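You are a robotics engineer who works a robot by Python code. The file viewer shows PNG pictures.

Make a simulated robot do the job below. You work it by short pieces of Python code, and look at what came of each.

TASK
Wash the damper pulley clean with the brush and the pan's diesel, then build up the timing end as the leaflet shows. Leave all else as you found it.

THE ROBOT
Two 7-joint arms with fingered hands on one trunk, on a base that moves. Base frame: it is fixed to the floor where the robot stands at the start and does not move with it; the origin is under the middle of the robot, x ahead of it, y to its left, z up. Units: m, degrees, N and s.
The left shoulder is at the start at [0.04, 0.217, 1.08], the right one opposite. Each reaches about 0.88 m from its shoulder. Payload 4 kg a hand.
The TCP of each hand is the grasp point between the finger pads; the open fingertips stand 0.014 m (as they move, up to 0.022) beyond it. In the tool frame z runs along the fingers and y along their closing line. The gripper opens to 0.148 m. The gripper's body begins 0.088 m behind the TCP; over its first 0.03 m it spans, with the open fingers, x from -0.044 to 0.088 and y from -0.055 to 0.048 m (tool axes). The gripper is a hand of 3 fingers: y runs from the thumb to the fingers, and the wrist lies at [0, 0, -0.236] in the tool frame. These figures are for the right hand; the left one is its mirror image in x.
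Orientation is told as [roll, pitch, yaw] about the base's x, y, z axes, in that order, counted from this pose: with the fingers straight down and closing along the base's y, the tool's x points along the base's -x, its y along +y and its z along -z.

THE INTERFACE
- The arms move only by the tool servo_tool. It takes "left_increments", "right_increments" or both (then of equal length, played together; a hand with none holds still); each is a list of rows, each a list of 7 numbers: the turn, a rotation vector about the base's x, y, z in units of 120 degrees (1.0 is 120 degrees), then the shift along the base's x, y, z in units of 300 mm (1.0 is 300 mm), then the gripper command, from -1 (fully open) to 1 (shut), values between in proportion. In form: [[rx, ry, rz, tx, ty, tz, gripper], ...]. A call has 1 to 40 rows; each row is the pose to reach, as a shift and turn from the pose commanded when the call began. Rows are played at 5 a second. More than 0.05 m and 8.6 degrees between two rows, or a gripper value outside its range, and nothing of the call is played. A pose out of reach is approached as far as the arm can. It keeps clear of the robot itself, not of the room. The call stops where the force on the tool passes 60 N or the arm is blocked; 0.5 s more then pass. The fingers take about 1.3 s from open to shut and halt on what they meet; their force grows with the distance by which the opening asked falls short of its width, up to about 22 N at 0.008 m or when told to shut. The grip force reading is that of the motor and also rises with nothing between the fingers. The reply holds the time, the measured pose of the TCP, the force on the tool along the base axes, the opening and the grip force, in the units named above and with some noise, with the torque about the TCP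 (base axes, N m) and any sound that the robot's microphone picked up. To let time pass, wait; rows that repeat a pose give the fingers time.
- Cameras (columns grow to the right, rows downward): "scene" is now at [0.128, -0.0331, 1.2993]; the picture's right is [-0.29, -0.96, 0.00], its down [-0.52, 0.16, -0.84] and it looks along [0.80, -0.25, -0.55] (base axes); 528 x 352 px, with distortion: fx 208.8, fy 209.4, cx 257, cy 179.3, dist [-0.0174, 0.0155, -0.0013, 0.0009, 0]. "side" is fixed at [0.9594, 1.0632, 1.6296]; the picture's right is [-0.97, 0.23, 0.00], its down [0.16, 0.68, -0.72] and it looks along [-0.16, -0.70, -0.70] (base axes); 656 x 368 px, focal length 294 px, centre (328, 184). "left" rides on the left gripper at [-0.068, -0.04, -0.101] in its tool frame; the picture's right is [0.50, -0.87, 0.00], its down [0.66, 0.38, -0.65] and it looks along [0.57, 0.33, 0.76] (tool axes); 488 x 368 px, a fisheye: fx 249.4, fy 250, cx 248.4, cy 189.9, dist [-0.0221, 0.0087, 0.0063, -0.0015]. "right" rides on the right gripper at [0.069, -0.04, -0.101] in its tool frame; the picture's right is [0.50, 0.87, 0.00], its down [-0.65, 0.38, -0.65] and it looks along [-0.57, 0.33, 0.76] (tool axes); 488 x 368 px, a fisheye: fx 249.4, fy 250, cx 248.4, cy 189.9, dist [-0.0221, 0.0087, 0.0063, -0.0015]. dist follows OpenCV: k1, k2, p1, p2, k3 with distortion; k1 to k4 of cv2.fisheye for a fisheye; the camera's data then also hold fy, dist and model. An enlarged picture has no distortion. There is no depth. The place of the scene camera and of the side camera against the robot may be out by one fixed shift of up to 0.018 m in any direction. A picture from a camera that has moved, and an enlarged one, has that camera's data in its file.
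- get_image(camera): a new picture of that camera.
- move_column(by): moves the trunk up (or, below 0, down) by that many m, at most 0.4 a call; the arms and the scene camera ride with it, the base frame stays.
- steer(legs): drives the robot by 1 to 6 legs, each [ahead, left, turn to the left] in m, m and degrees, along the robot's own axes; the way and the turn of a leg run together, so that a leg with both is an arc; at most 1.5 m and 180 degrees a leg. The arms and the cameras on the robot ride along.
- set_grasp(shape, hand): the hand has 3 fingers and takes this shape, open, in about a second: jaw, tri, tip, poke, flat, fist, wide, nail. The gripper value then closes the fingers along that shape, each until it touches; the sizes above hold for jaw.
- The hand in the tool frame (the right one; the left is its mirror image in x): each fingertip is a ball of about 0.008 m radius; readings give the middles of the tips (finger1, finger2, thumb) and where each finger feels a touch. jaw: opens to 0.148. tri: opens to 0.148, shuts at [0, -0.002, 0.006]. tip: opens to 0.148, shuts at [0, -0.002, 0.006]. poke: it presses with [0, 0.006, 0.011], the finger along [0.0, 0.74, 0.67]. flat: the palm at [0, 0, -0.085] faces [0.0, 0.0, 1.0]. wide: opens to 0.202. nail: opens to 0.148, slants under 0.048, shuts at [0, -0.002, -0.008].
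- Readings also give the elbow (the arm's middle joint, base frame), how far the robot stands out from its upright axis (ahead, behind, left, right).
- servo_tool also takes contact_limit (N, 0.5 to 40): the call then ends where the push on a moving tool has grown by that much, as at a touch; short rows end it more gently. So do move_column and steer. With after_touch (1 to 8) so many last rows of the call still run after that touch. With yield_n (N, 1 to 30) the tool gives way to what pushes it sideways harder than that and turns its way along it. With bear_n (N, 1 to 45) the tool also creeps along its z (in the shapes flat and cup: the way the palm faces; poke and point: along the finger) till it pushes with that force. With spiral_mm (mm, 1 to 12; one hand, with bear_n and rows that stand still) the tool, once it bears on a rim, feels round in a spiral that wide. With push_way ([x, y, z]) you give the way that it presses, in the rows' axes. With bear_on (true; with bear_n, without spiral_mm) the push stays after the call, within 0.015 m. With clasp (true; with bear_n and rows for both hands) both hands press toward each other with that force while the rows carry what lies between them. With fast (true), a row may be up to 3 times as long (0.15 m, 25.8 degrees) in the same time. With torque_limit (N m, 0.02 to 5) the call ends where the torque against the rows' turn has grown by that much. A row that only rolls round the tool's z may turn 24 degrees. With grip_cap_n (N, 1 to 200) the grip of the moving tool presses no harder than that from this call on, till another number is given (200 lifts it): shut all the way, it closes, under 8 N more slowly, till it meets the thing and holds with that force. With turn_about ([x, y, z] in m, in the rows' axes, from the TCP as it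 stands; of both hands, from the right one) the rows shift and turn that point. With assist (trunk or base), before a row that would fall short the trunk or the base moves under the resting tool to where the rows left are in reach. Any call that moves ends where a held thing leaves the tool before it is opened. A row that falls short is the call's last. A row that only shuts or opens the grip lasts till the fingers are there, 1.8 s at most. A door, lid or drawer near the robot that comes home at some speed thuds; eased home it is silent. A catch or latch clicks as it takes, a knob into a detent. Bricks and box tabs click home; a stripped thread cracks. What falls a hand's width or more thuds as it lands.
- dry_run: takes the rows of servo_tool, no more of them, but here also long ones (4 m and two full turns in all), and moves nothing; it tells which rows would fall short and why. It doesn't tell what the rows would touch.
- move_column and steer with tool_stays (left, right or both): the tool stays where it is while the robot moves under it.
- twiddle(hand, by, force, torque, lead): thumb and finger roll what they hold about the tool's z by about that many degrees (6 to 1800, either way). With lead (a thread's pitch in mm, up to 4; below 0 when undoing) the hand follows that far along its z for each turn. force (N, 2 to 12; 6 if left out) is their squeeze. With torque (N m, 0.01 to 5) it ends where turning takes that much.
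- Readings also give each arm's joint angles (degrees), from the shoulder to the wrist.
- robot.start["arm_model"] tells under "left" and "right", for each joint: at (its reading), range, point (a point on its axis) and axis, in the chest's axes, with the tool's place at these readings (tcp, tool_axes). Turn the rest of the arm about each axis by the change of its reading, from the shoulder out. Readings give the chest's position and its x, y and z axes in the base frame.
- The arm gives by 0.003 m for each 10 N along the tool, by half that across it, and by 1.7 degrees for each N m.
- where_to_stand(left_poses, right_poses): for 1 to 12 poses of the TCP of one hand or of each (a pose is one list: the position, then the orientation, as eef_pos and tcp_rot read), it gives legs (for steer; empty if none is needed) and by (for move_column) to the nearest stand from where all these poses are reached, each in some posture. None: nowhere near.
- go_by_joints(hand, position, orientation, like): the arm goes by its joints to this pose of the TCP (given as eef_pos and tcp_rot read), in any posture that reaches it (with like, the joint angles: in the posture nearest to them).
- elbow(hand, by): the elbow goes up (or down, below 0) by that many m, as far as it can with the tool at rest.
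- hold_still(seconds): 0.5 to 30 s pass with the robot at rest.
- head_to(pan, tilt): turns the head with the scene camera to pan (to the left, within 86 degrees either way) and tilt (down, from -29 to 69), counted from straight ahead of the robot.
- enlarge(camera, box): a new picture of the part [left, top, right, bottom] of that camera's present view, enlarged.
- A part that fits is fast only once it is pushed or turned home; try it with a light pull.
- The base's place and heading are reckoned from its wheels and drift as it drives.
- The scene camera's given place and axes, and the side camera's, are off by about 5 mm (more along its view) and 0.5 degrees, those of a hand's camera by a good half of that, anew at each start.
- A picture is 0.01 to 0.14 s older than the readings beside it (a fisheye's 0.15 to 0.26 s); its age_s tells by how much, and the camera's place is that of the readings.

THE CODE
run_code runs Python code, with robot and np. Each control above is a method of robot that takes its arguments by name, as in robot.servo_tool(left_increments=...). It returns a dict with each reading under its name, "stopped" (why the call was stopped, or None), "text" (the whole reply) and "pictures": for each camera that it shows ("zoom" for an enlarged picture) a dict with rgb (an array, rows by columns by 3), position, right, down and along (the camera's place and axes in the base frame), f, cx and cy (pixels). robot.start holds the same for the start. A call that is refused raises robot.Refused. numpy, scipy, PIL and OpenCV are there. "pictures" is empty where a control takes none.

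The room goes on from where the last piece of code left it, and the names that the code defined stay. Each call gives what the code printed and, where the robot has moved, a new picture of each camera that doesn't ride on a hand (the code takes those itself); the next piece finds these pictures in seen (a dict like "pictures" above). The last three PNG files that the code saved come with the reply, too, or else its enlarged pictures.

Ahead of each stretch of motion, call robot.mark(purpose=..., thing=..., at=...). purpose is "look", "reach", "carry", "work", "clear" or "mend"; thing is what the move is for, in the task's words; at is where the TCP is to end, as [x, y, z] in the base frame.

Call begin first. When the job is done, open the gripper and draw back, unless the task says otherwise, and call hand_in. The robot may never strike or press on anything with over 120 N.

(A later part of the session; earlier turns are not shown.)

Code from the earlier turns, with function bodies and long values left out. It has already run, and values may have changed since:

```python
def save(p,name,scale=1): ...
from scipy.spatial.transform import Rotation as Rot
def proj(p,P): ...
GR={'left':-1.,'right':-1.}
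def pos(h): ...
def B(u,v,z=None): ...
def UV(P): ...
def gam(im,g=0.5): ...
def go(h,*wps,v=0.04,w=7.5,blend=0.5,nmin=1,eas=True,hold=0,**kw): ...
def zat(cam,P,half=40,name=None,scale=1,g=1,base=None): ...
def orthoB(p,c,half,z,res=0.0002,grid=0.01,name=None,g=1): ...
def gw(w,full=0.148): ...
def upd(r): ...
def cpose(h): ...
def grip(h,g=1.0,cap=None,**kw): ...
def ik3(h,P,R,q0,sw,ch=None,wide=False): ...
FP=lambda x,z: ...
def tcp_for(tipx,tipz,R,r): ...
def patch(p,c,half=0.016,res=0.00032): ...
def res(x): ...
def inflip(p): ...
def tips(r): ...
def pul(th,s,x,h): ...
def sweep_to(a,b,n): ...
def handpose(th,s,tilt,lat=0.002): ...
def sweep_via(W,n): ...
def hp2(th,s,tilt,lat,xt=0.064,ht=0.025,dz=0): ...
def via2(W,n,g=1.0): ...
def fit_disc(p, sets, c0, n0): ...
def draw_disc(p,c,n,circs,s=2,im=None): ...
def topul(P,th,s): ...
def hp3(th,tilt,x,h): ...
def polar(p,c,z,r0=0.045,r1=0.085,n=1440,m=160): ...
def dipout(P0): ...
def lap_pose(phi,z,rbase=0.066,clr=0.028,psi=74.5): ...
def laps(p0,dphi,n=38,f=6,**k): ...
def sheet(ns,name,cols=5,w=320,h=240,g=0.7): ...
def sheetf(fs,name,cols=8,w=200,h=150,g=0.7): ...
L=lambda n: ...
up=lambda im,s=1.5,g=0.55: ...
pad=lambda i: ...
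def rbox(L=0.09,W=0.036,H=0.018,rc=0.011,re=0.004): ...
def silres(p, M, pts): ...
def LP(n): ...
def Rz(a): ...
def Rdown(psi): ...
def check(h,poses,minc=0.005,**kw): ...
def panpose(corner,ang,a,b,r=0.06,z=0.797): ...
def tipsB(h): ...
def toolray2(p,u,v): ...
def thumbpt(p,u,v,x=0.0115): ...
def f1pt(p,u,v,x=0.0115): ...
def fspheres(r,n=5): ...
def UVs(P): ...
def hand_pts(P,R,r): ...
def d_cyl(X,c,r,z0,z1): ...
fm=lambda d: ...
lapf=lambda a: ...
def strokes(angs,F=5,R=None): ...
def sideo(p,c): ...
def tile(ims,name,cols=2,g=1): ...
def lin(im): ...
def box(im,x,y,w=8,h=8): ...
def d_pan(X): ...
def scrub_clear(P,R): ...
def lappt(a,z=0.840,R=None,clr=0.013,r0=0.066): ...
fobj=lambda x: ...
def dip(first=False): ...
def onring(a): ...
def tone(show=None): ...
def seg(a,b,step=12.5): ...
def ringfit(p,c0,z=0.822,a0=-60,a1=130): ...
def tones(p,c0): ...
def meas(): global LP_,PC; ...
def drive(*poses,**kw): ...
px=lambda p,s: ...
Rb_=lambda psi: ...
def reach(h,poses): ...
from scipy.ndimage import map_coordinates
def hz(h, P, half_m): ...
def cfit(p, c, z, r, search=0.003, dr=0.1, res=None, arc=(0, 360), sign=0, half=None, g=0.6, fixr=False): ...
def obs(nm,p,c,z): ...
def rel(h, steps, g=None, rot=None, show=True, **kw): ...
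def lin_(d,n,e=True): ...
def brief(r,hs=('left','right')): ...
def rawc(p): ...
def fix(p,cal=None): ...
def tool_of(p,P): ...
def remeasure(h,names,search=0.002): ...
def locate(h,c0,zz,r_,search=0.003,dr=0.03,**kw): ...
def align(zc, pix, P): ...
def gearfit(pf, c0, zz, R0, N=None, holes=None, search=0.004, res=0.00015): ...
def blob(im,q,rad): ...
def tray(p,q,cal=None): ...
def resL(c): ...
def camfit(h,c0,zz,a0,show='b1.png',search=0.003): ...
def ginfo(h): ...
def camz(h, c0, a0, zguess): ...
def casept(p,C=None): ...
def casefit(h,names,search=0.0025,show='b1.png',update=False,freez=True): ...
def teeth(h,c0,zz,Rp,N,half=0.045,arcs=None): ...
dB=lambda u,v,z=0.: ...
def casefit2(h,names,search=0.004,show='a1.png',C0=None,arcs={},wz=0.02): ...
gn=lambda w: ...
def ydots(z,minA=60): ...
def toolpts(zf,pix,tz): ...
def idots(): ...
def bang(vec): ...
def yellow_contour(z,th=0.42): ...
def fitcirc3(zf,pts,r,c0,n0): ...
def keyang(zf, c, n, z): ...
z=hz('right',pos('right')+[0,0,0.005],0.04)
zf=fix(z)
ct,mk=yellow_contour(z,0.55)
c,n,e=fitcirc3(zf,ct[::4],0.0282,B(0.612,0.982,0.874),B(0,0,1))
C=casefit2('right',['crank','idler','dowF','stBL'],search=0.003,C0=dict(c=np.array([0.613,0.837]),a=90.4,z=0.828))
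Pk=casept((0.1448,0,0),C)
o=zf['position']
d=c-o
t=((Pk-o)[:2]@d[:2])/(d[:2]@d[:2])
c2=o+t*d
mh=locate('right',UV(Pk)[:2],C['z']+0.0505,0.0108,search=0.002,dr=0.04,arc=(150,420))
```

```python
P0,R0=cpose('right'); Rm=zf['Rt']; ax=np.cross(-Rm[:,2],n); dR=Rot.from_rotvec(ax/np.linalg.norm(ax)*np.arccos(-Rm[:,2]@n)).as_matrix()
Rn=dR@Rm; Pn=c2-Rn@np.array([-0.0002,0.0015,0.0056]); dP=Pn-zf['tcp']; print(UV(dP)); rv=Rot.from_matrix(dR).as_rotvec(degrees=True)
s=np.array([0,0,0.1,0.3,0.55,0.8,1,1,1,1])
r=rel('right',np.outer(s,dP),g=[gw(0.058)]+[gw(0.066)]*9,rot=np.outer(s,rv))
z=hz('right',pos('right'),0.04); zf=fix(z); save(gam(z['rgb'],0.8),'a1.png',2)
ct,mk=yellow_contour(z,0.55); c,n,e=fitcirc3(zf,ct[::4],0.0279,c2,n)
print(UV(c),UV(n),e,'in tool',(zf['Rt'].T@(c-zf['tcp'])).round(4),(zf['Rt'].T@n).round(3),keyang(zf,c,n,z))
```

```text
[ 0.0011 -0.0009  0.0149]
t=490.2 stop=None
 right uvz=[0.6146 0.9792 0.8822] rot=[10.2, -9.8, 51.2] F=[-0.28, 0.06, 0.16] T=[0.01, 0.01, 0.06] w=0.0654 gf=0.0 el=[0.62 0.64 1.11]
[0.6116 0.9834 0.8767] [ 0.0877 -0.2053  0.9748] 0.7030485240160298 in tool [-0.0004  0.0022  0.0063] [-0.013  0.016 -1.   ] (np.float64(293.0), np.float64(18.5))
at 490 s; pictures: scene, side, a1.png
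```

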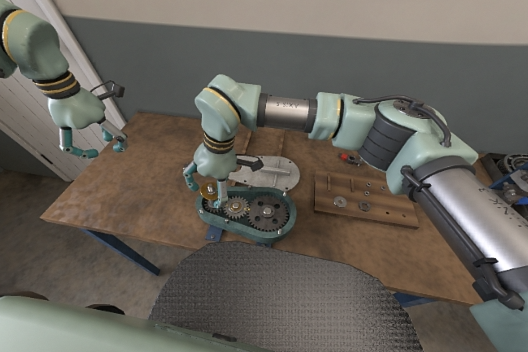

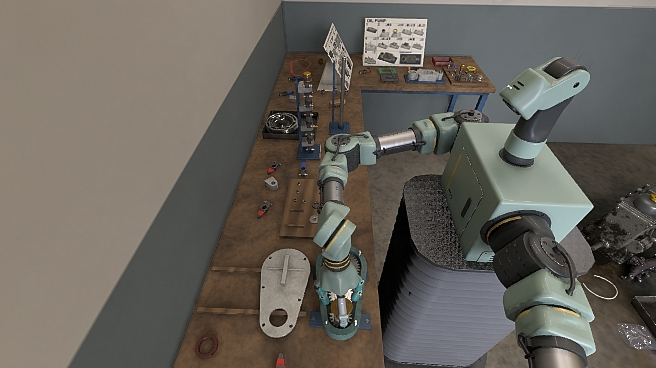

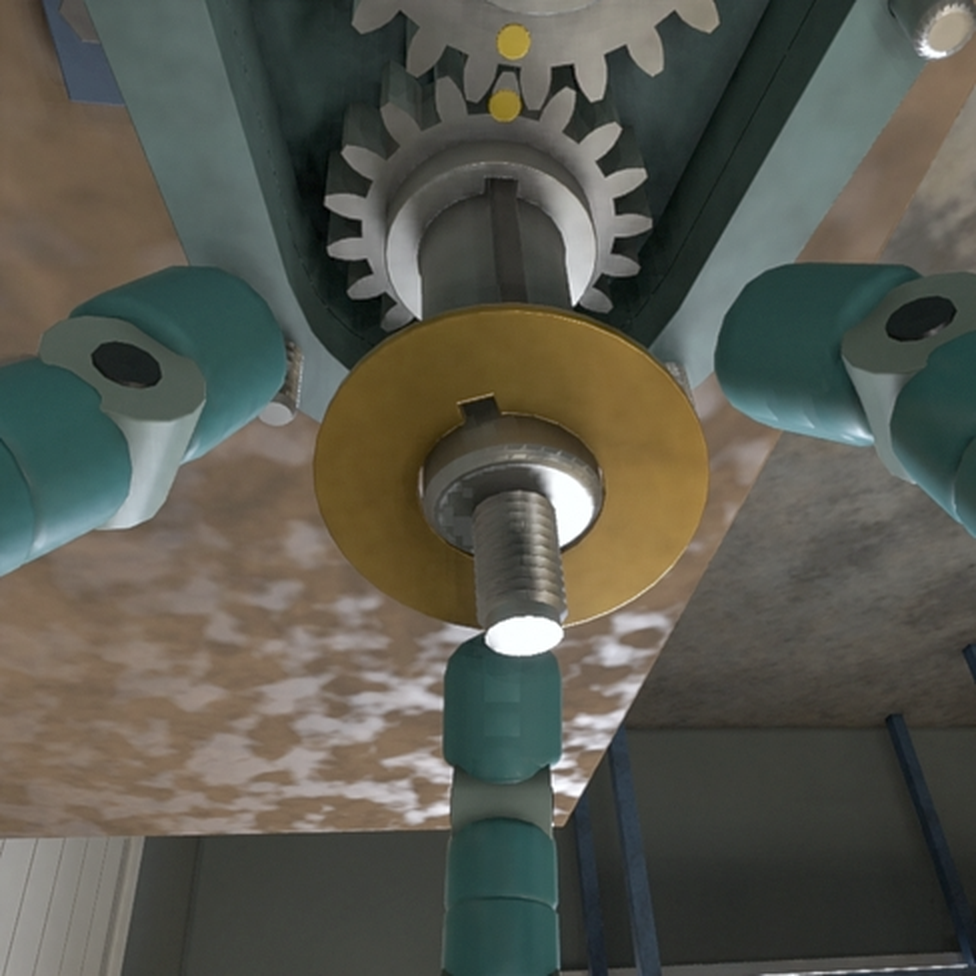

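```python
r=grip('right',1.0,cap=10)
z=hz('right',pos('right'),0.04); zf=fix(z)
ct,mk=yellow_contour(z,0.55); c,n,e=fitcirc3(zf,ct[::4],0.0279,c,n); print('in tool',(zf['Rt'].T@(c-zf['tcp'])).round(4),(zf['Rt'].T@n).round(3),keyang(zf,c,n,z))
Rm=zf['Rt']; ax=np.cross(-Rm[:,2],[0,0,1.]); R1=Rot.from_rotvec(ax/np.linalg.norm(ax)*np.arccos(-Rm[2,2]))
off=Rm@np.array([-0.0002,0.0015,0.0058]); st=[];ro=[]
for s1,s2,dz in ((0.15,0,0),(0.4,0,0.0005),(0.7,0.05,0.001),(0.92,0.2,0.002),(1,0.45,0.003),(1,0.7,0.0035),(1,0.9,0.004),(1,1,0.004),(1,1,0.004),(1,1,0.004),(1,1,0.004)):
    Q=Rot.from_rotvec([0,0,-22.7*s2],degrees=True)*Rot.from_rotvec(R1.as_rotvec()*s1); ro.append(Q.as_rotvec(degrees=True)); st.append(off-Q.apply(off)+[0,0,-dz])
r=rel('right',st,g=1.0,rot=ro)
z=hz('right',pos('right'),0.04); zf=fix(z); save(gam(z['rgb'],0.8),'a1.png',2)
ct,mk=yellow_contour(z,0.55); c,n,e=fitcirc3(zf,ct[::4],0.0279,c,np.array([0,0,1.])); print(UV(c),UV(n),e,'in tool',(zf['Rt'].T@(c-zf['tcp'])).round(4),(zf['Rt'].T@n).round(3),keyang(zf,c,n,z))
```

```text
t=491.9 stop=None
 right uvz=[0.6145 0.9795 0.8847] rot=[10.2, -9.8, 51.3] F=[-0.56, -0.06, 1.34] T=[0.02, -0.01, -0.02] w=0.0471 gf=10.1 el=[0.62 0.64 1.1 ]
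   touch=[[0.0238, 0.0132, 0.0054], [-0.0254, 0.0121, 0.0127], [-0.0005, -0.0253, 0.0115]]
in tool [-0.0097  0.0085  0.0255] [ 0.157 -0.005 -0.988] (np.float64(312.75), np.float64(34.0))
t=494.2 stop=None
 right uvz=[0.6135 0.9845 0.8833] rot=[0.1, -1.2, 30.4] F=[4.3, 3.82, 10.12] T=[0.2, -0.4, 0.43] w=0.047 gf=10.4 el=[0.61 0.7  1.14]
   touch=[[0.0287, 0.01, 0.0005], [-0.0189, 0.0174, 0.0108], [0.0026, -0.0242, 0.0112]]
[0.6125 0.9935 0.8618] [ 0.2286 -0.0323  0.973 ] 3.183786031082956 in tool [-0.004   0.0081  0.0222] [-0.157 -0.184 -0.97 ] (np.float64(316.5), np.float64(26.5))
at 494 s; pictures: scene, side, a1.png
```

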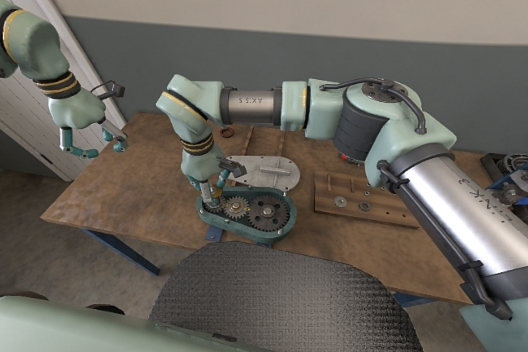

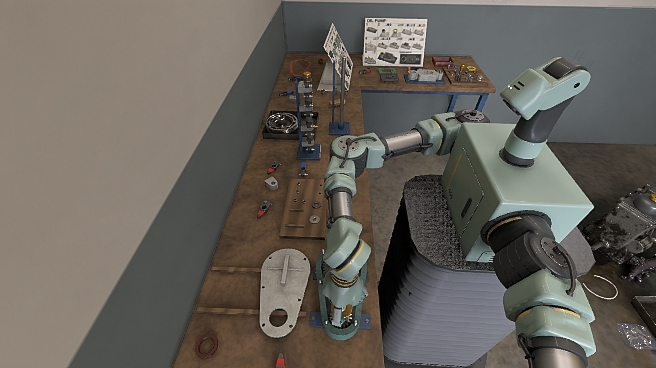

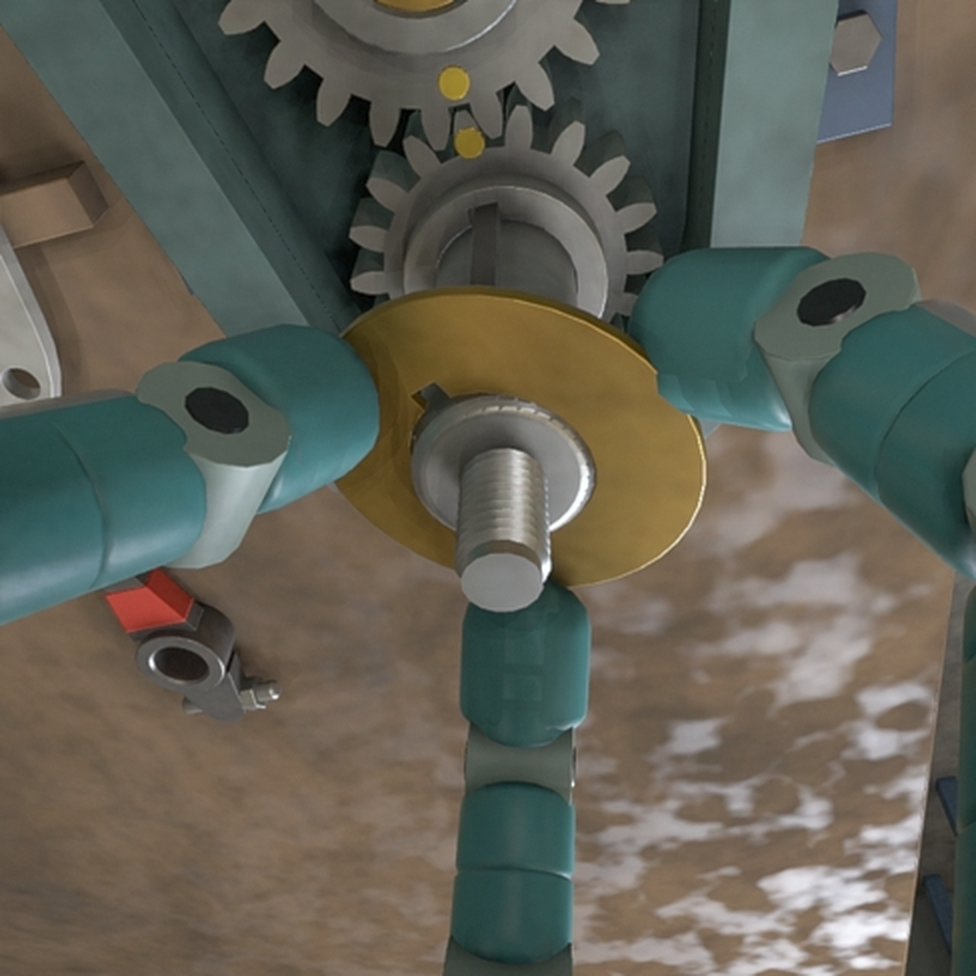

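```python
gs=[gw(w) for w in (0.046,0.050,0.055,0.060,0.066,0.066,0.066,0.066)]
r=rel('right',[[0,0,0.0005],[0,0,0.001]]+[[0,0,0.001]]*6,g=gs); print(r.get('heard'))
z=hz('right',pos('right')+[0,0,-0.01],0.04); zf=fix(z); save(gam(z['rgb'],0.8),'a1.png',2)
zs=zat('scene',B(0.612,0.975,0.86)+np.array([0,0,0.0145]),(40,27),'a3.png',g=0.7,scale=2)
ct,mk=yellow_contour(z,0.55); c,n,e=fitcirc3(zf,ct[::4],0.0282,B(0.612,0.982,0.87),np.array([0,0,1.])); print(UV(c),UV(n),np.degrees(np.arccos(n[2])),bang(n),e,'tcp',UV(zf['tcp']),keyang(zf,c,n,z))
```

```text
t=496.8 stop=None
 right uvz=[0.6143 0.9814 0.8787] rot=[0.2, 0.3, 29.4] F=[0.17, -0.06, -0.11] T=[-0.03, -0.03, 0.0] w=0.0656 gf=0.0 el=[0.6  0.7  1.13]
None
[0.6139 0.9845 0.8726] [0.1942 0.0794 0.9777] 12.109864176298656 22.234271066910885 0.6886855164088788 tcp [0.6148 0.9803 0.8797] (np.float64(299.5), np.float64(15.5))
at 497 s; pictures: scene, side, a1.png, a3.png
```

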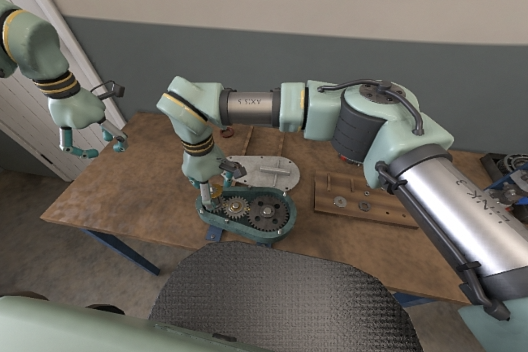

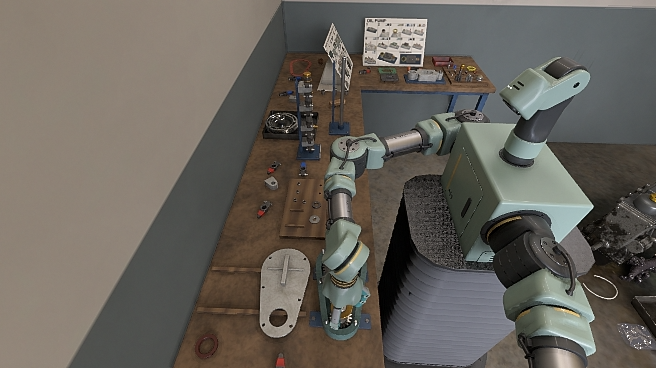

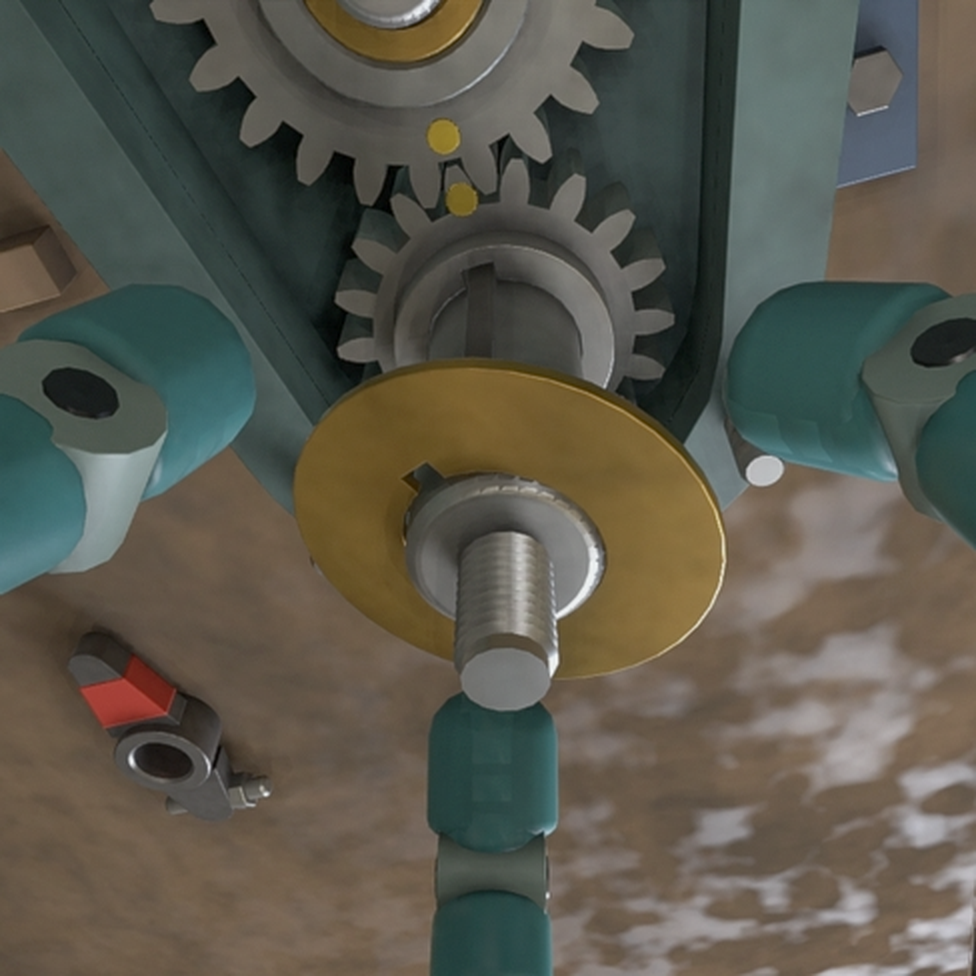

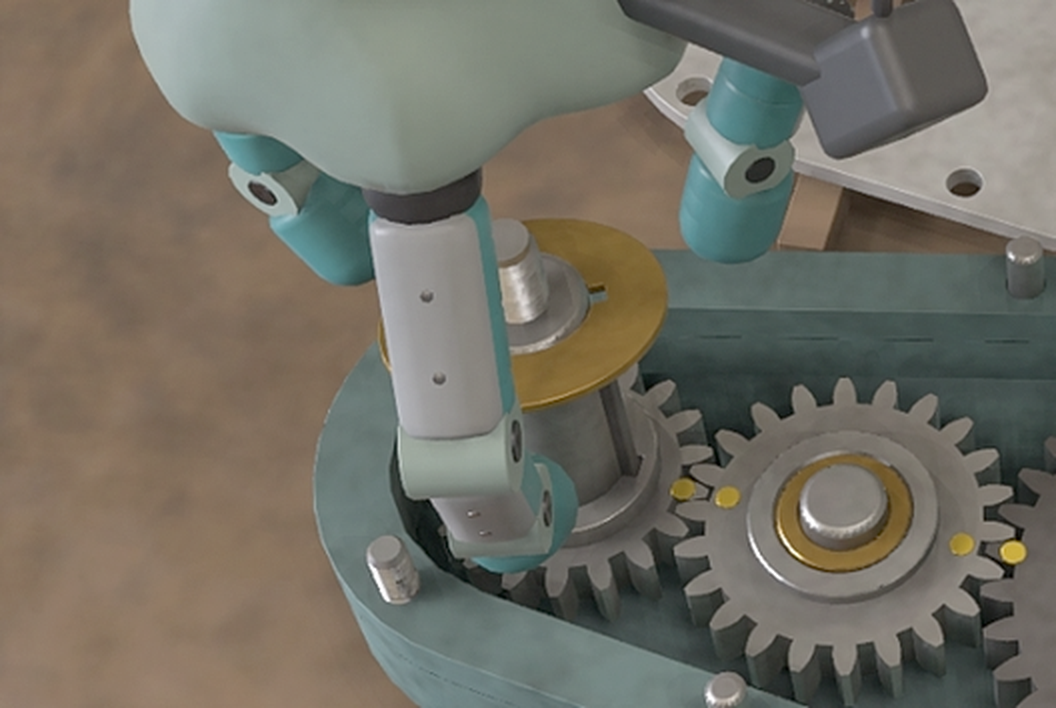

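```python
o=zf['position']; d=c-o; Pk=B(0.6128,0.9818,0); t=((Pk-o)[:2]@d[:2])/(d[:2]@d[:2]); print('disc on axis',UV(o+t*d))
r=go('right',(B(0.614,0.9817,0.859),Rb_(90),gw(0.066)),show=False,w=9)
r=rel('right',np.vstack([np.zeros((3,3)),lin_([0,0,0.014],7,False),[[0,0,0.014]]*3]),g=[gw(0.058),gw(0.05)]+[gw(0.0465)]*11)
z=hz('right',pos('right')+[0,0,0.003],0.04); zf=fix(z); save(gam(z['rgb'],0.8),'a1.png',2)
zs=zat('scene',B(0.612,0.975,0.86)+np.array([0,0,0.0145]),(40,27),'a3.png',g=0.7,scale=2)
ct,mk=yellow_contour(z,0.55); c,n,e=fitcirc3(zf,ct[::4],0.0282,B(0.612,0.982,0.87),np.array([0,0,1.])); print(UV(c),UV(n),np.degrees(np.arccos(n[2])),bang(n),e,'tcp',UV(zf['tcp']),keyang(zf,c,n,z))
```

```text
disc on axis [0.6131 0.9817 0.8764]
t=502.4 stop=None
 right uvz=[0.6122 0.9798 0.8744] rot=[0.4, 0.0, 74.4] F=[0.3, 0.11, -0.35] T=[-0.01, 0.02, -0.03] w=0.0463 gf=0.1 el=[0.61 0.7  1.15]
[0.6087 0.985  0.8721] [0.13   0.0563 0.9899] 8.146591821873633 23.42330403941791 2.3186689136983176 tcp [0.6125 0.9812 0.8745] (np.float64(300.0), np.float64(20.5))
at 502 s; pictures: scene, side, a1.png, a3.png
```

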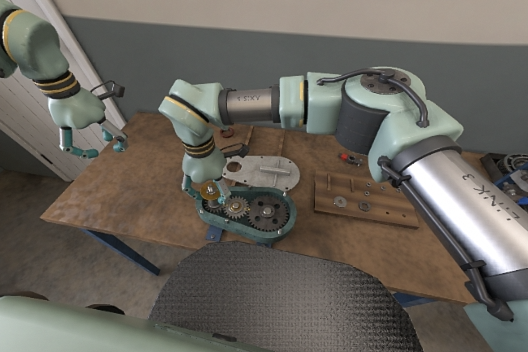

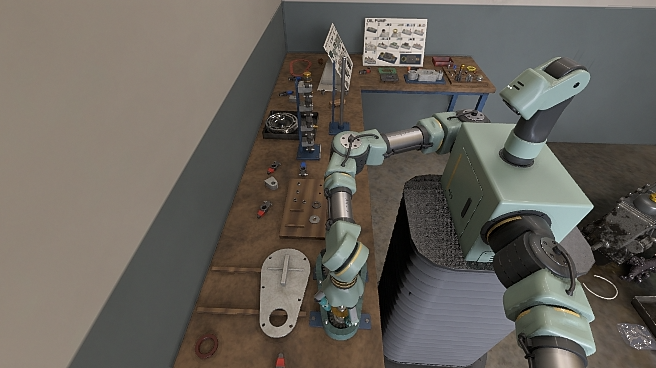

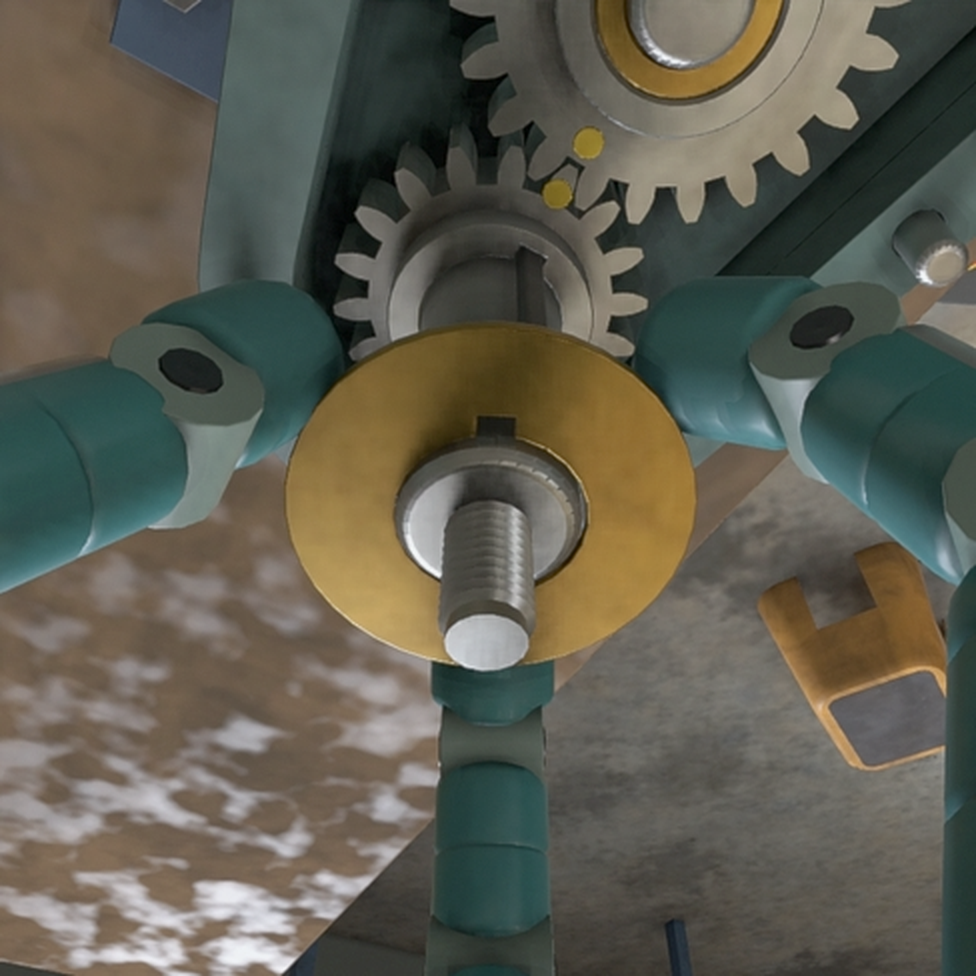

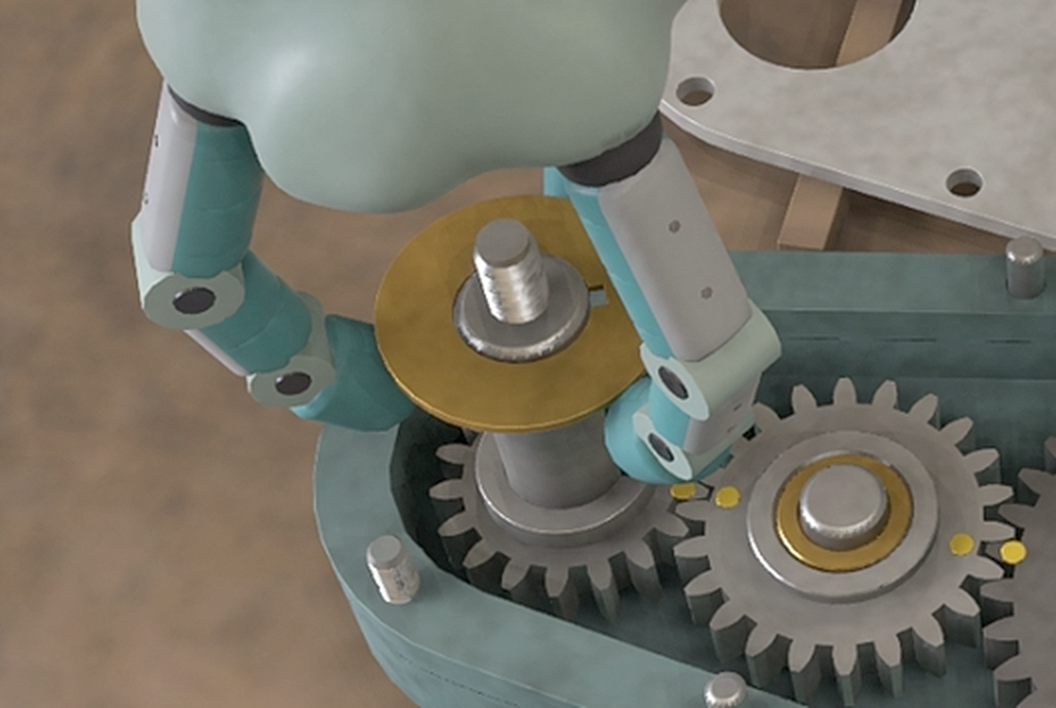

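```python
r=rel('right',np.vstack([lin_(dB(0.001,0,-0.003),10),[dB(0.001,0,-0.003)]*3]),rot=np.vstack([lin_([0,0,-29],10),[[0,0,-29]]*3]))
z=hz('right',pos('right')+[0,0,0.003],0.04); zf=fix(z); save(gam(z['rgb'],0.8),'a1.png',2)
zs=zat('scene',B(0.612,0.975,0.86)+np.array([0,0,0.0145]),(40,27),'a3.png',g=0.7,scale=2)
print(UV(zf['tcp']))
save(orthoB(zf,(0.6125,0.982),0.035,zf['tcp'][2]+0.005,res=0.0001,grid=0.01,g=0.7),'a2.png')
```

```text
t=505.1 stop=None
 right uvz=[0.6146 0.9811 0.8703] rot=[0.2, 0.4, 45.6] F=[-0.18, -0.03, -0.5] T=[0.01, 0.03, 0.0] w=0.046 gf=0.0 el=[0.6  0.7  1.14]
[0.614  0.9817 0.8705]
at 505 s; pictures: scene, side, a1.png, a3.png, a2.png
```

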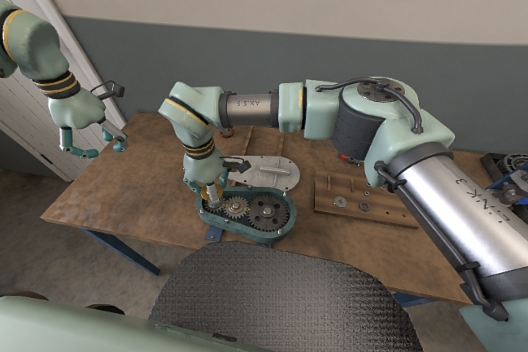

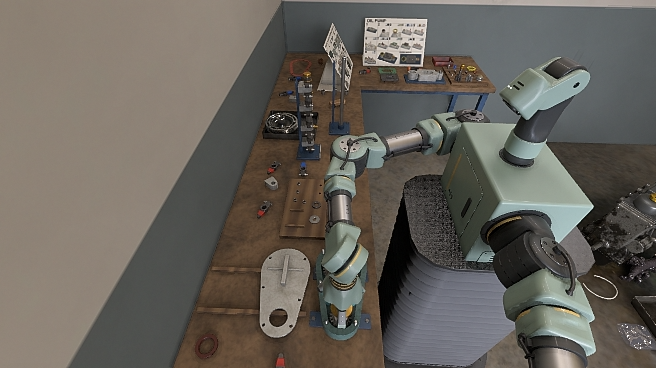

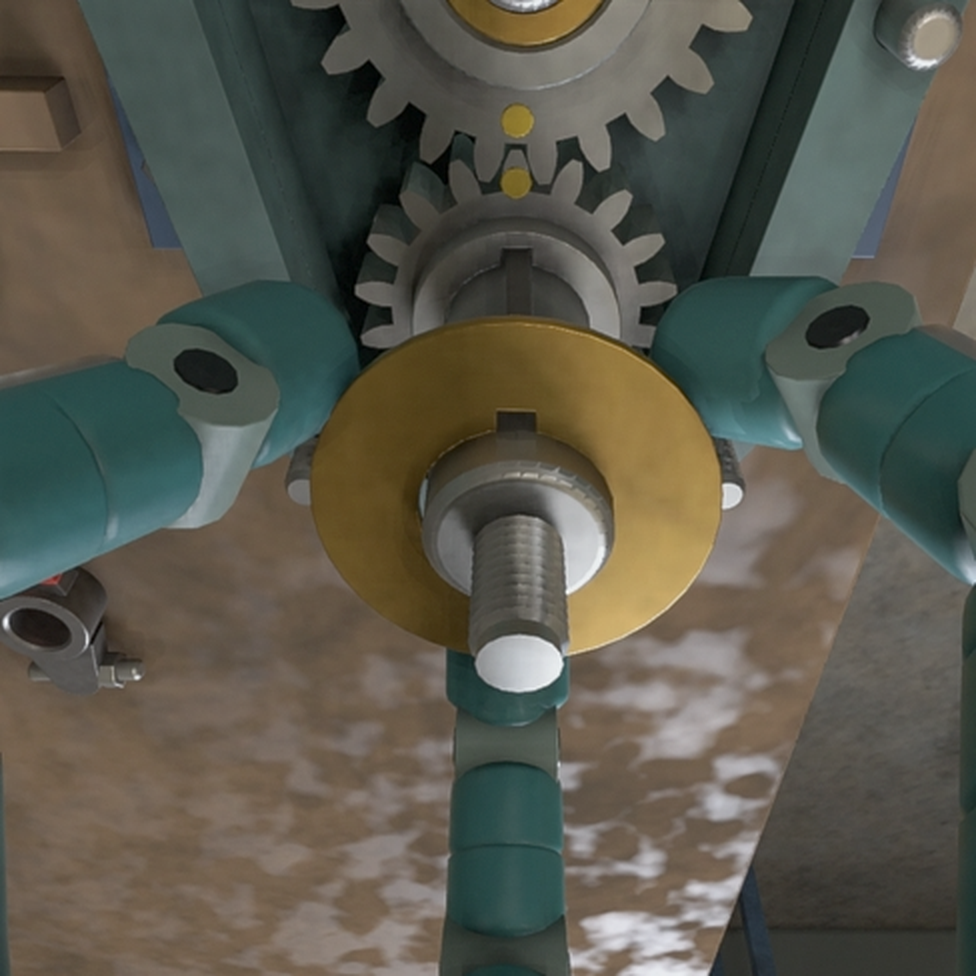

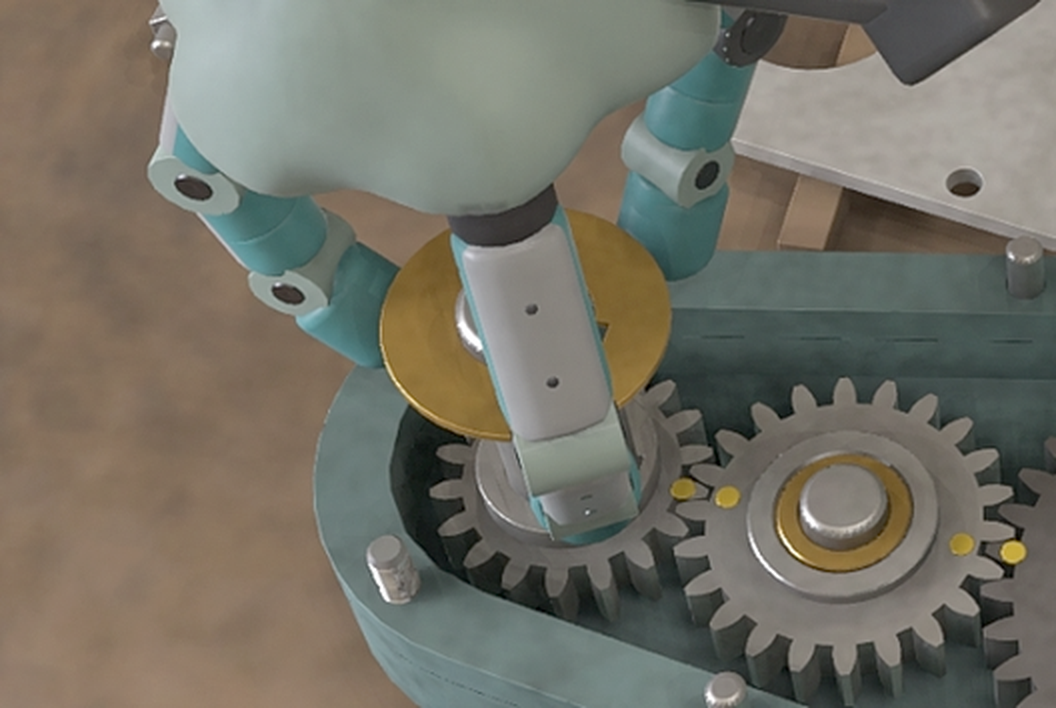

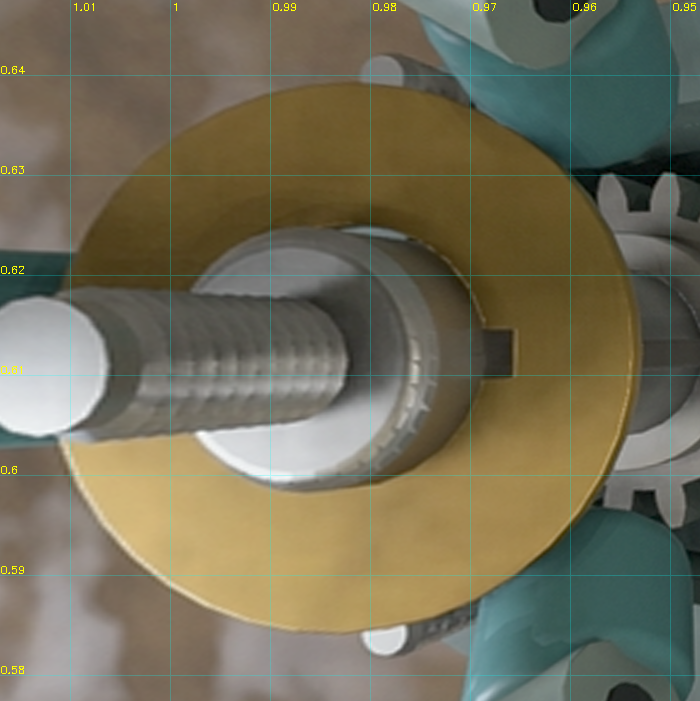

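```python
robot.mark(purpose='carry',thing='slinger',at=list(B(0.614,0.9815,0.845)))
r=rel('right',np.vstack([lin_(dB(-0.0005,0,-0.025),10,False),[dB(-0.0005,0,-0.025)]*2]),contact_limit=4)
z=hz('right',pos('right')+[0,0,0.003],0.04); zf=fix(z); save(gam(z['rgb'],0.8),'a1.png',2)
zs=zat('scene',B(0.612,0.975,0.86)+np.array([0,0,0.0145]),(40,27),'a3.png',g=0.7,scale=2)
```

```text
t=507.7 stop=None
 right uvz=[0.6148 0.9808 0.8455] rot=[0.2, 0.4, 45.6] F=[0.51, 0.09, -0.56] T=[0.02, 0.0, -0.03] w=0.046 gf=0.2 el=[0.6  0.7  1.12]
at 508 s; pictures: scene, side, a1.png, a3.png
```

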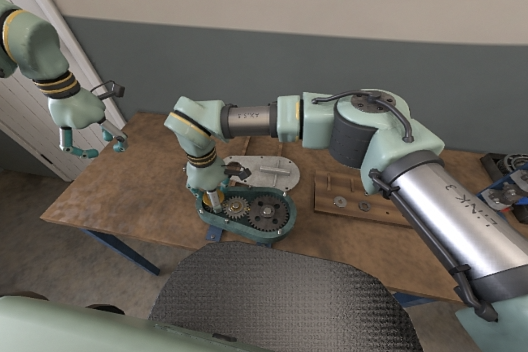

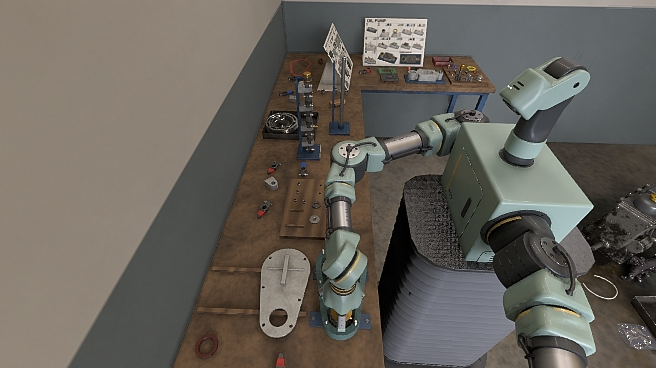

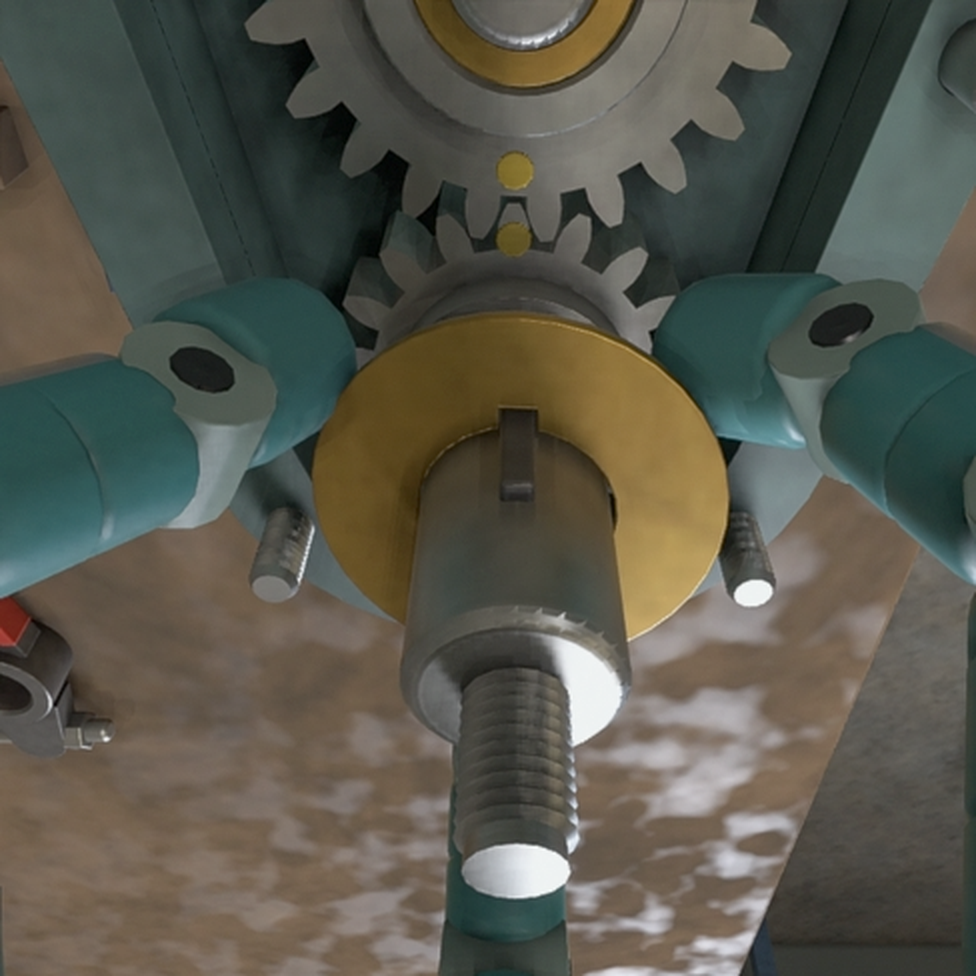

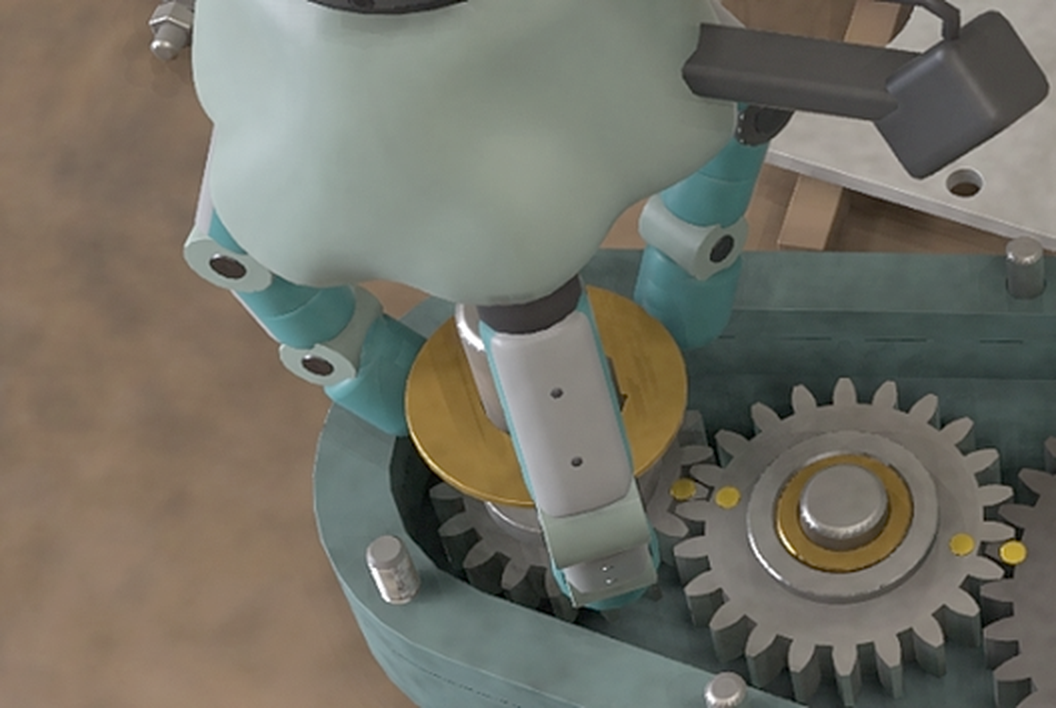

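```python
robot.mark(purpose='clear',thing='slinger',at=list(B(0.614,0.9815,0.93)))
r=rel('right',np.zeros((4,3)),g=gw(0.068)); print(r.get('heard'))
z=hz('right',pos('right')+[0,0,-0.01],0.04); zf=fix(z); save(gam(z['rgb'],0.8),'a1.png',2)
zs=zat('scene',B(0.612,0.975,0.84)+np.array([0,0,0.0145]),(40,27),'a3.png',g=0.7,scale=2)
```

```text
t=509.1 stop=None
 right uvz=[0.6151 0.9807 0.8453] rot=[0.2, 0.4, 45.6] F=[-0.07, 0.07, 0.09] T=[0.0, -0.04, 0.01] w=0.0671 gf=0.0 el=[0.6  0.7  1.12]
None
at 509 s; pictures: scene, side, a1.png, a3.png
```

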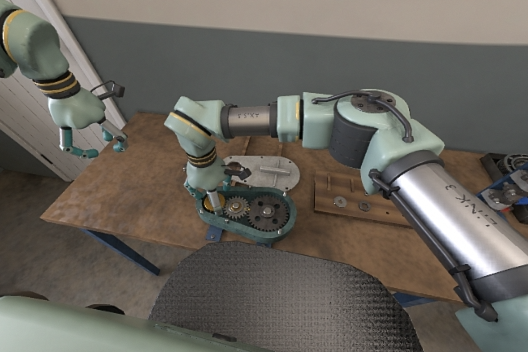

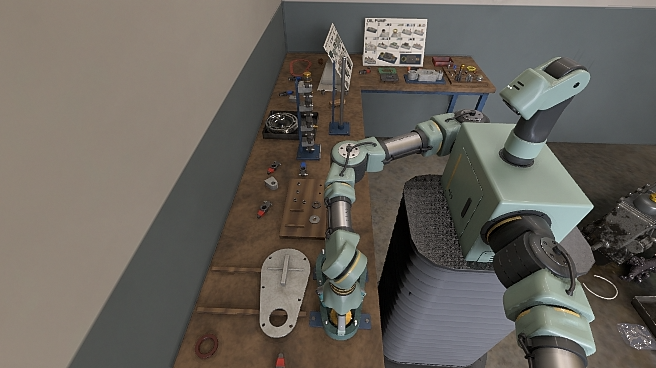

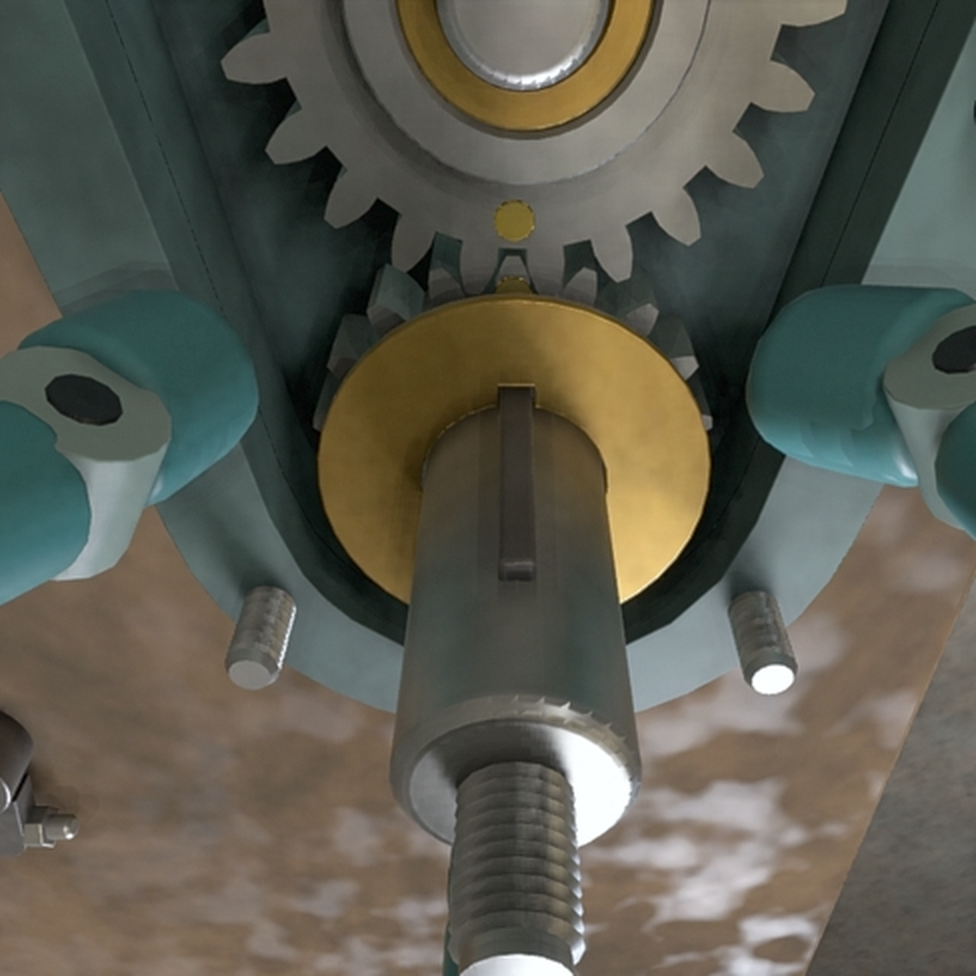

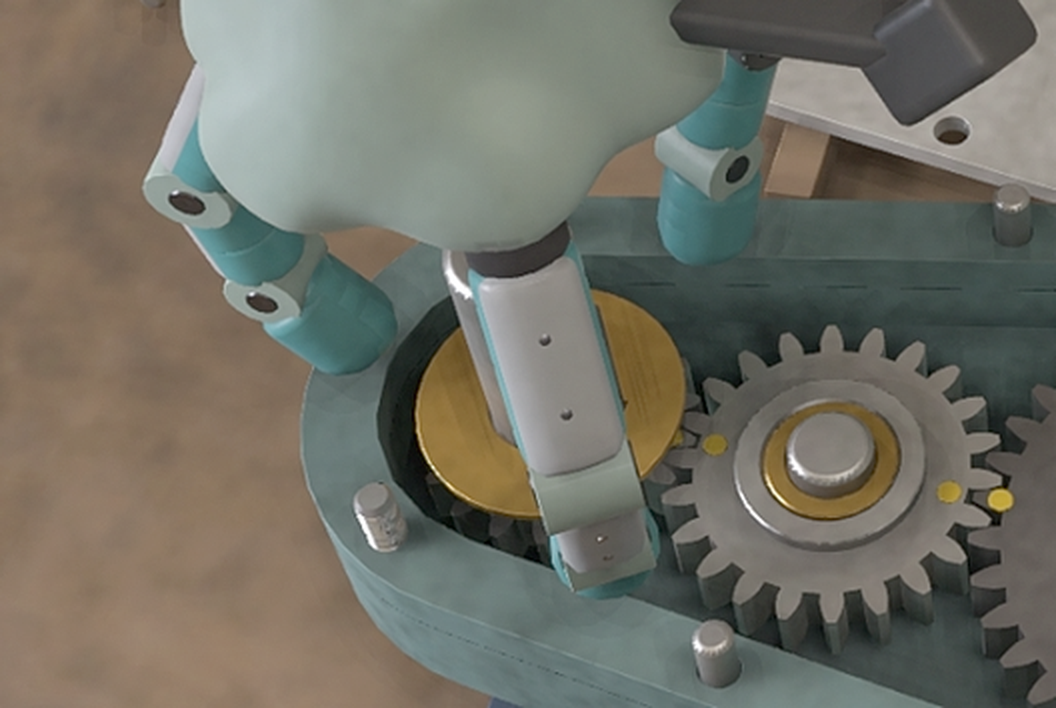

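```python
r=go('right',(B(0.6145,0.981,0.925),Rb_(62),gw(0.068)),(B(0.63,0.93,0.945),Rb_(72),gw(0.09)),show=False)
r=upd(robot.set_grasp(shape='nail',hand='right')); GR['right']=-1.0
robot.mark(purpose='reach',thing='dark washer',at=list(B(0.710,0.559,0.776)))
r=go('right',(B(0.69,0.65,0.88),Rb_(88),gn(0.06)),(B(0.710,0.559,0.797),Rb_(90),gn(0.044)),hold=3)
m=locate('right',(0.710,0.559),0.7812,0.0165,search=0.004,dr=0.06)
m1=locate('right',m['c'],0.7812,0.0095,search=0.002,dr=0.06)
tile([m['ov'],m1['ov']],'a1.png',2,g=0.8); save(gam(hz('right',m['P'],0.04)['rgb'],0.8),'a2.png',2)
```

```text
t=515.7 stop=None
 right uvz=[0.7118 0.5604 0.7981] rot=[0.0, 0.2, 74.2] F=[0.16, -0.15, -0.19] T=[0.01, 0.0, -0.02] w=0.0476 gf=0.1 el=[0.55 0.34 1.12]
at [0.7071 0.5598] r 0.0169 from tcp uvz [-0.0034 -0.0007 -0.0171] tool [0.0006 0.0033 0.0171]
at [0.7073 0.5593] r 0.0092 from tcp uvz [-0.0031 -0.0011 -0.0171] tool [0.0011 0.0031 0.0171]
at 516 s; pictures: scene, side, a1.png, a2.png
```

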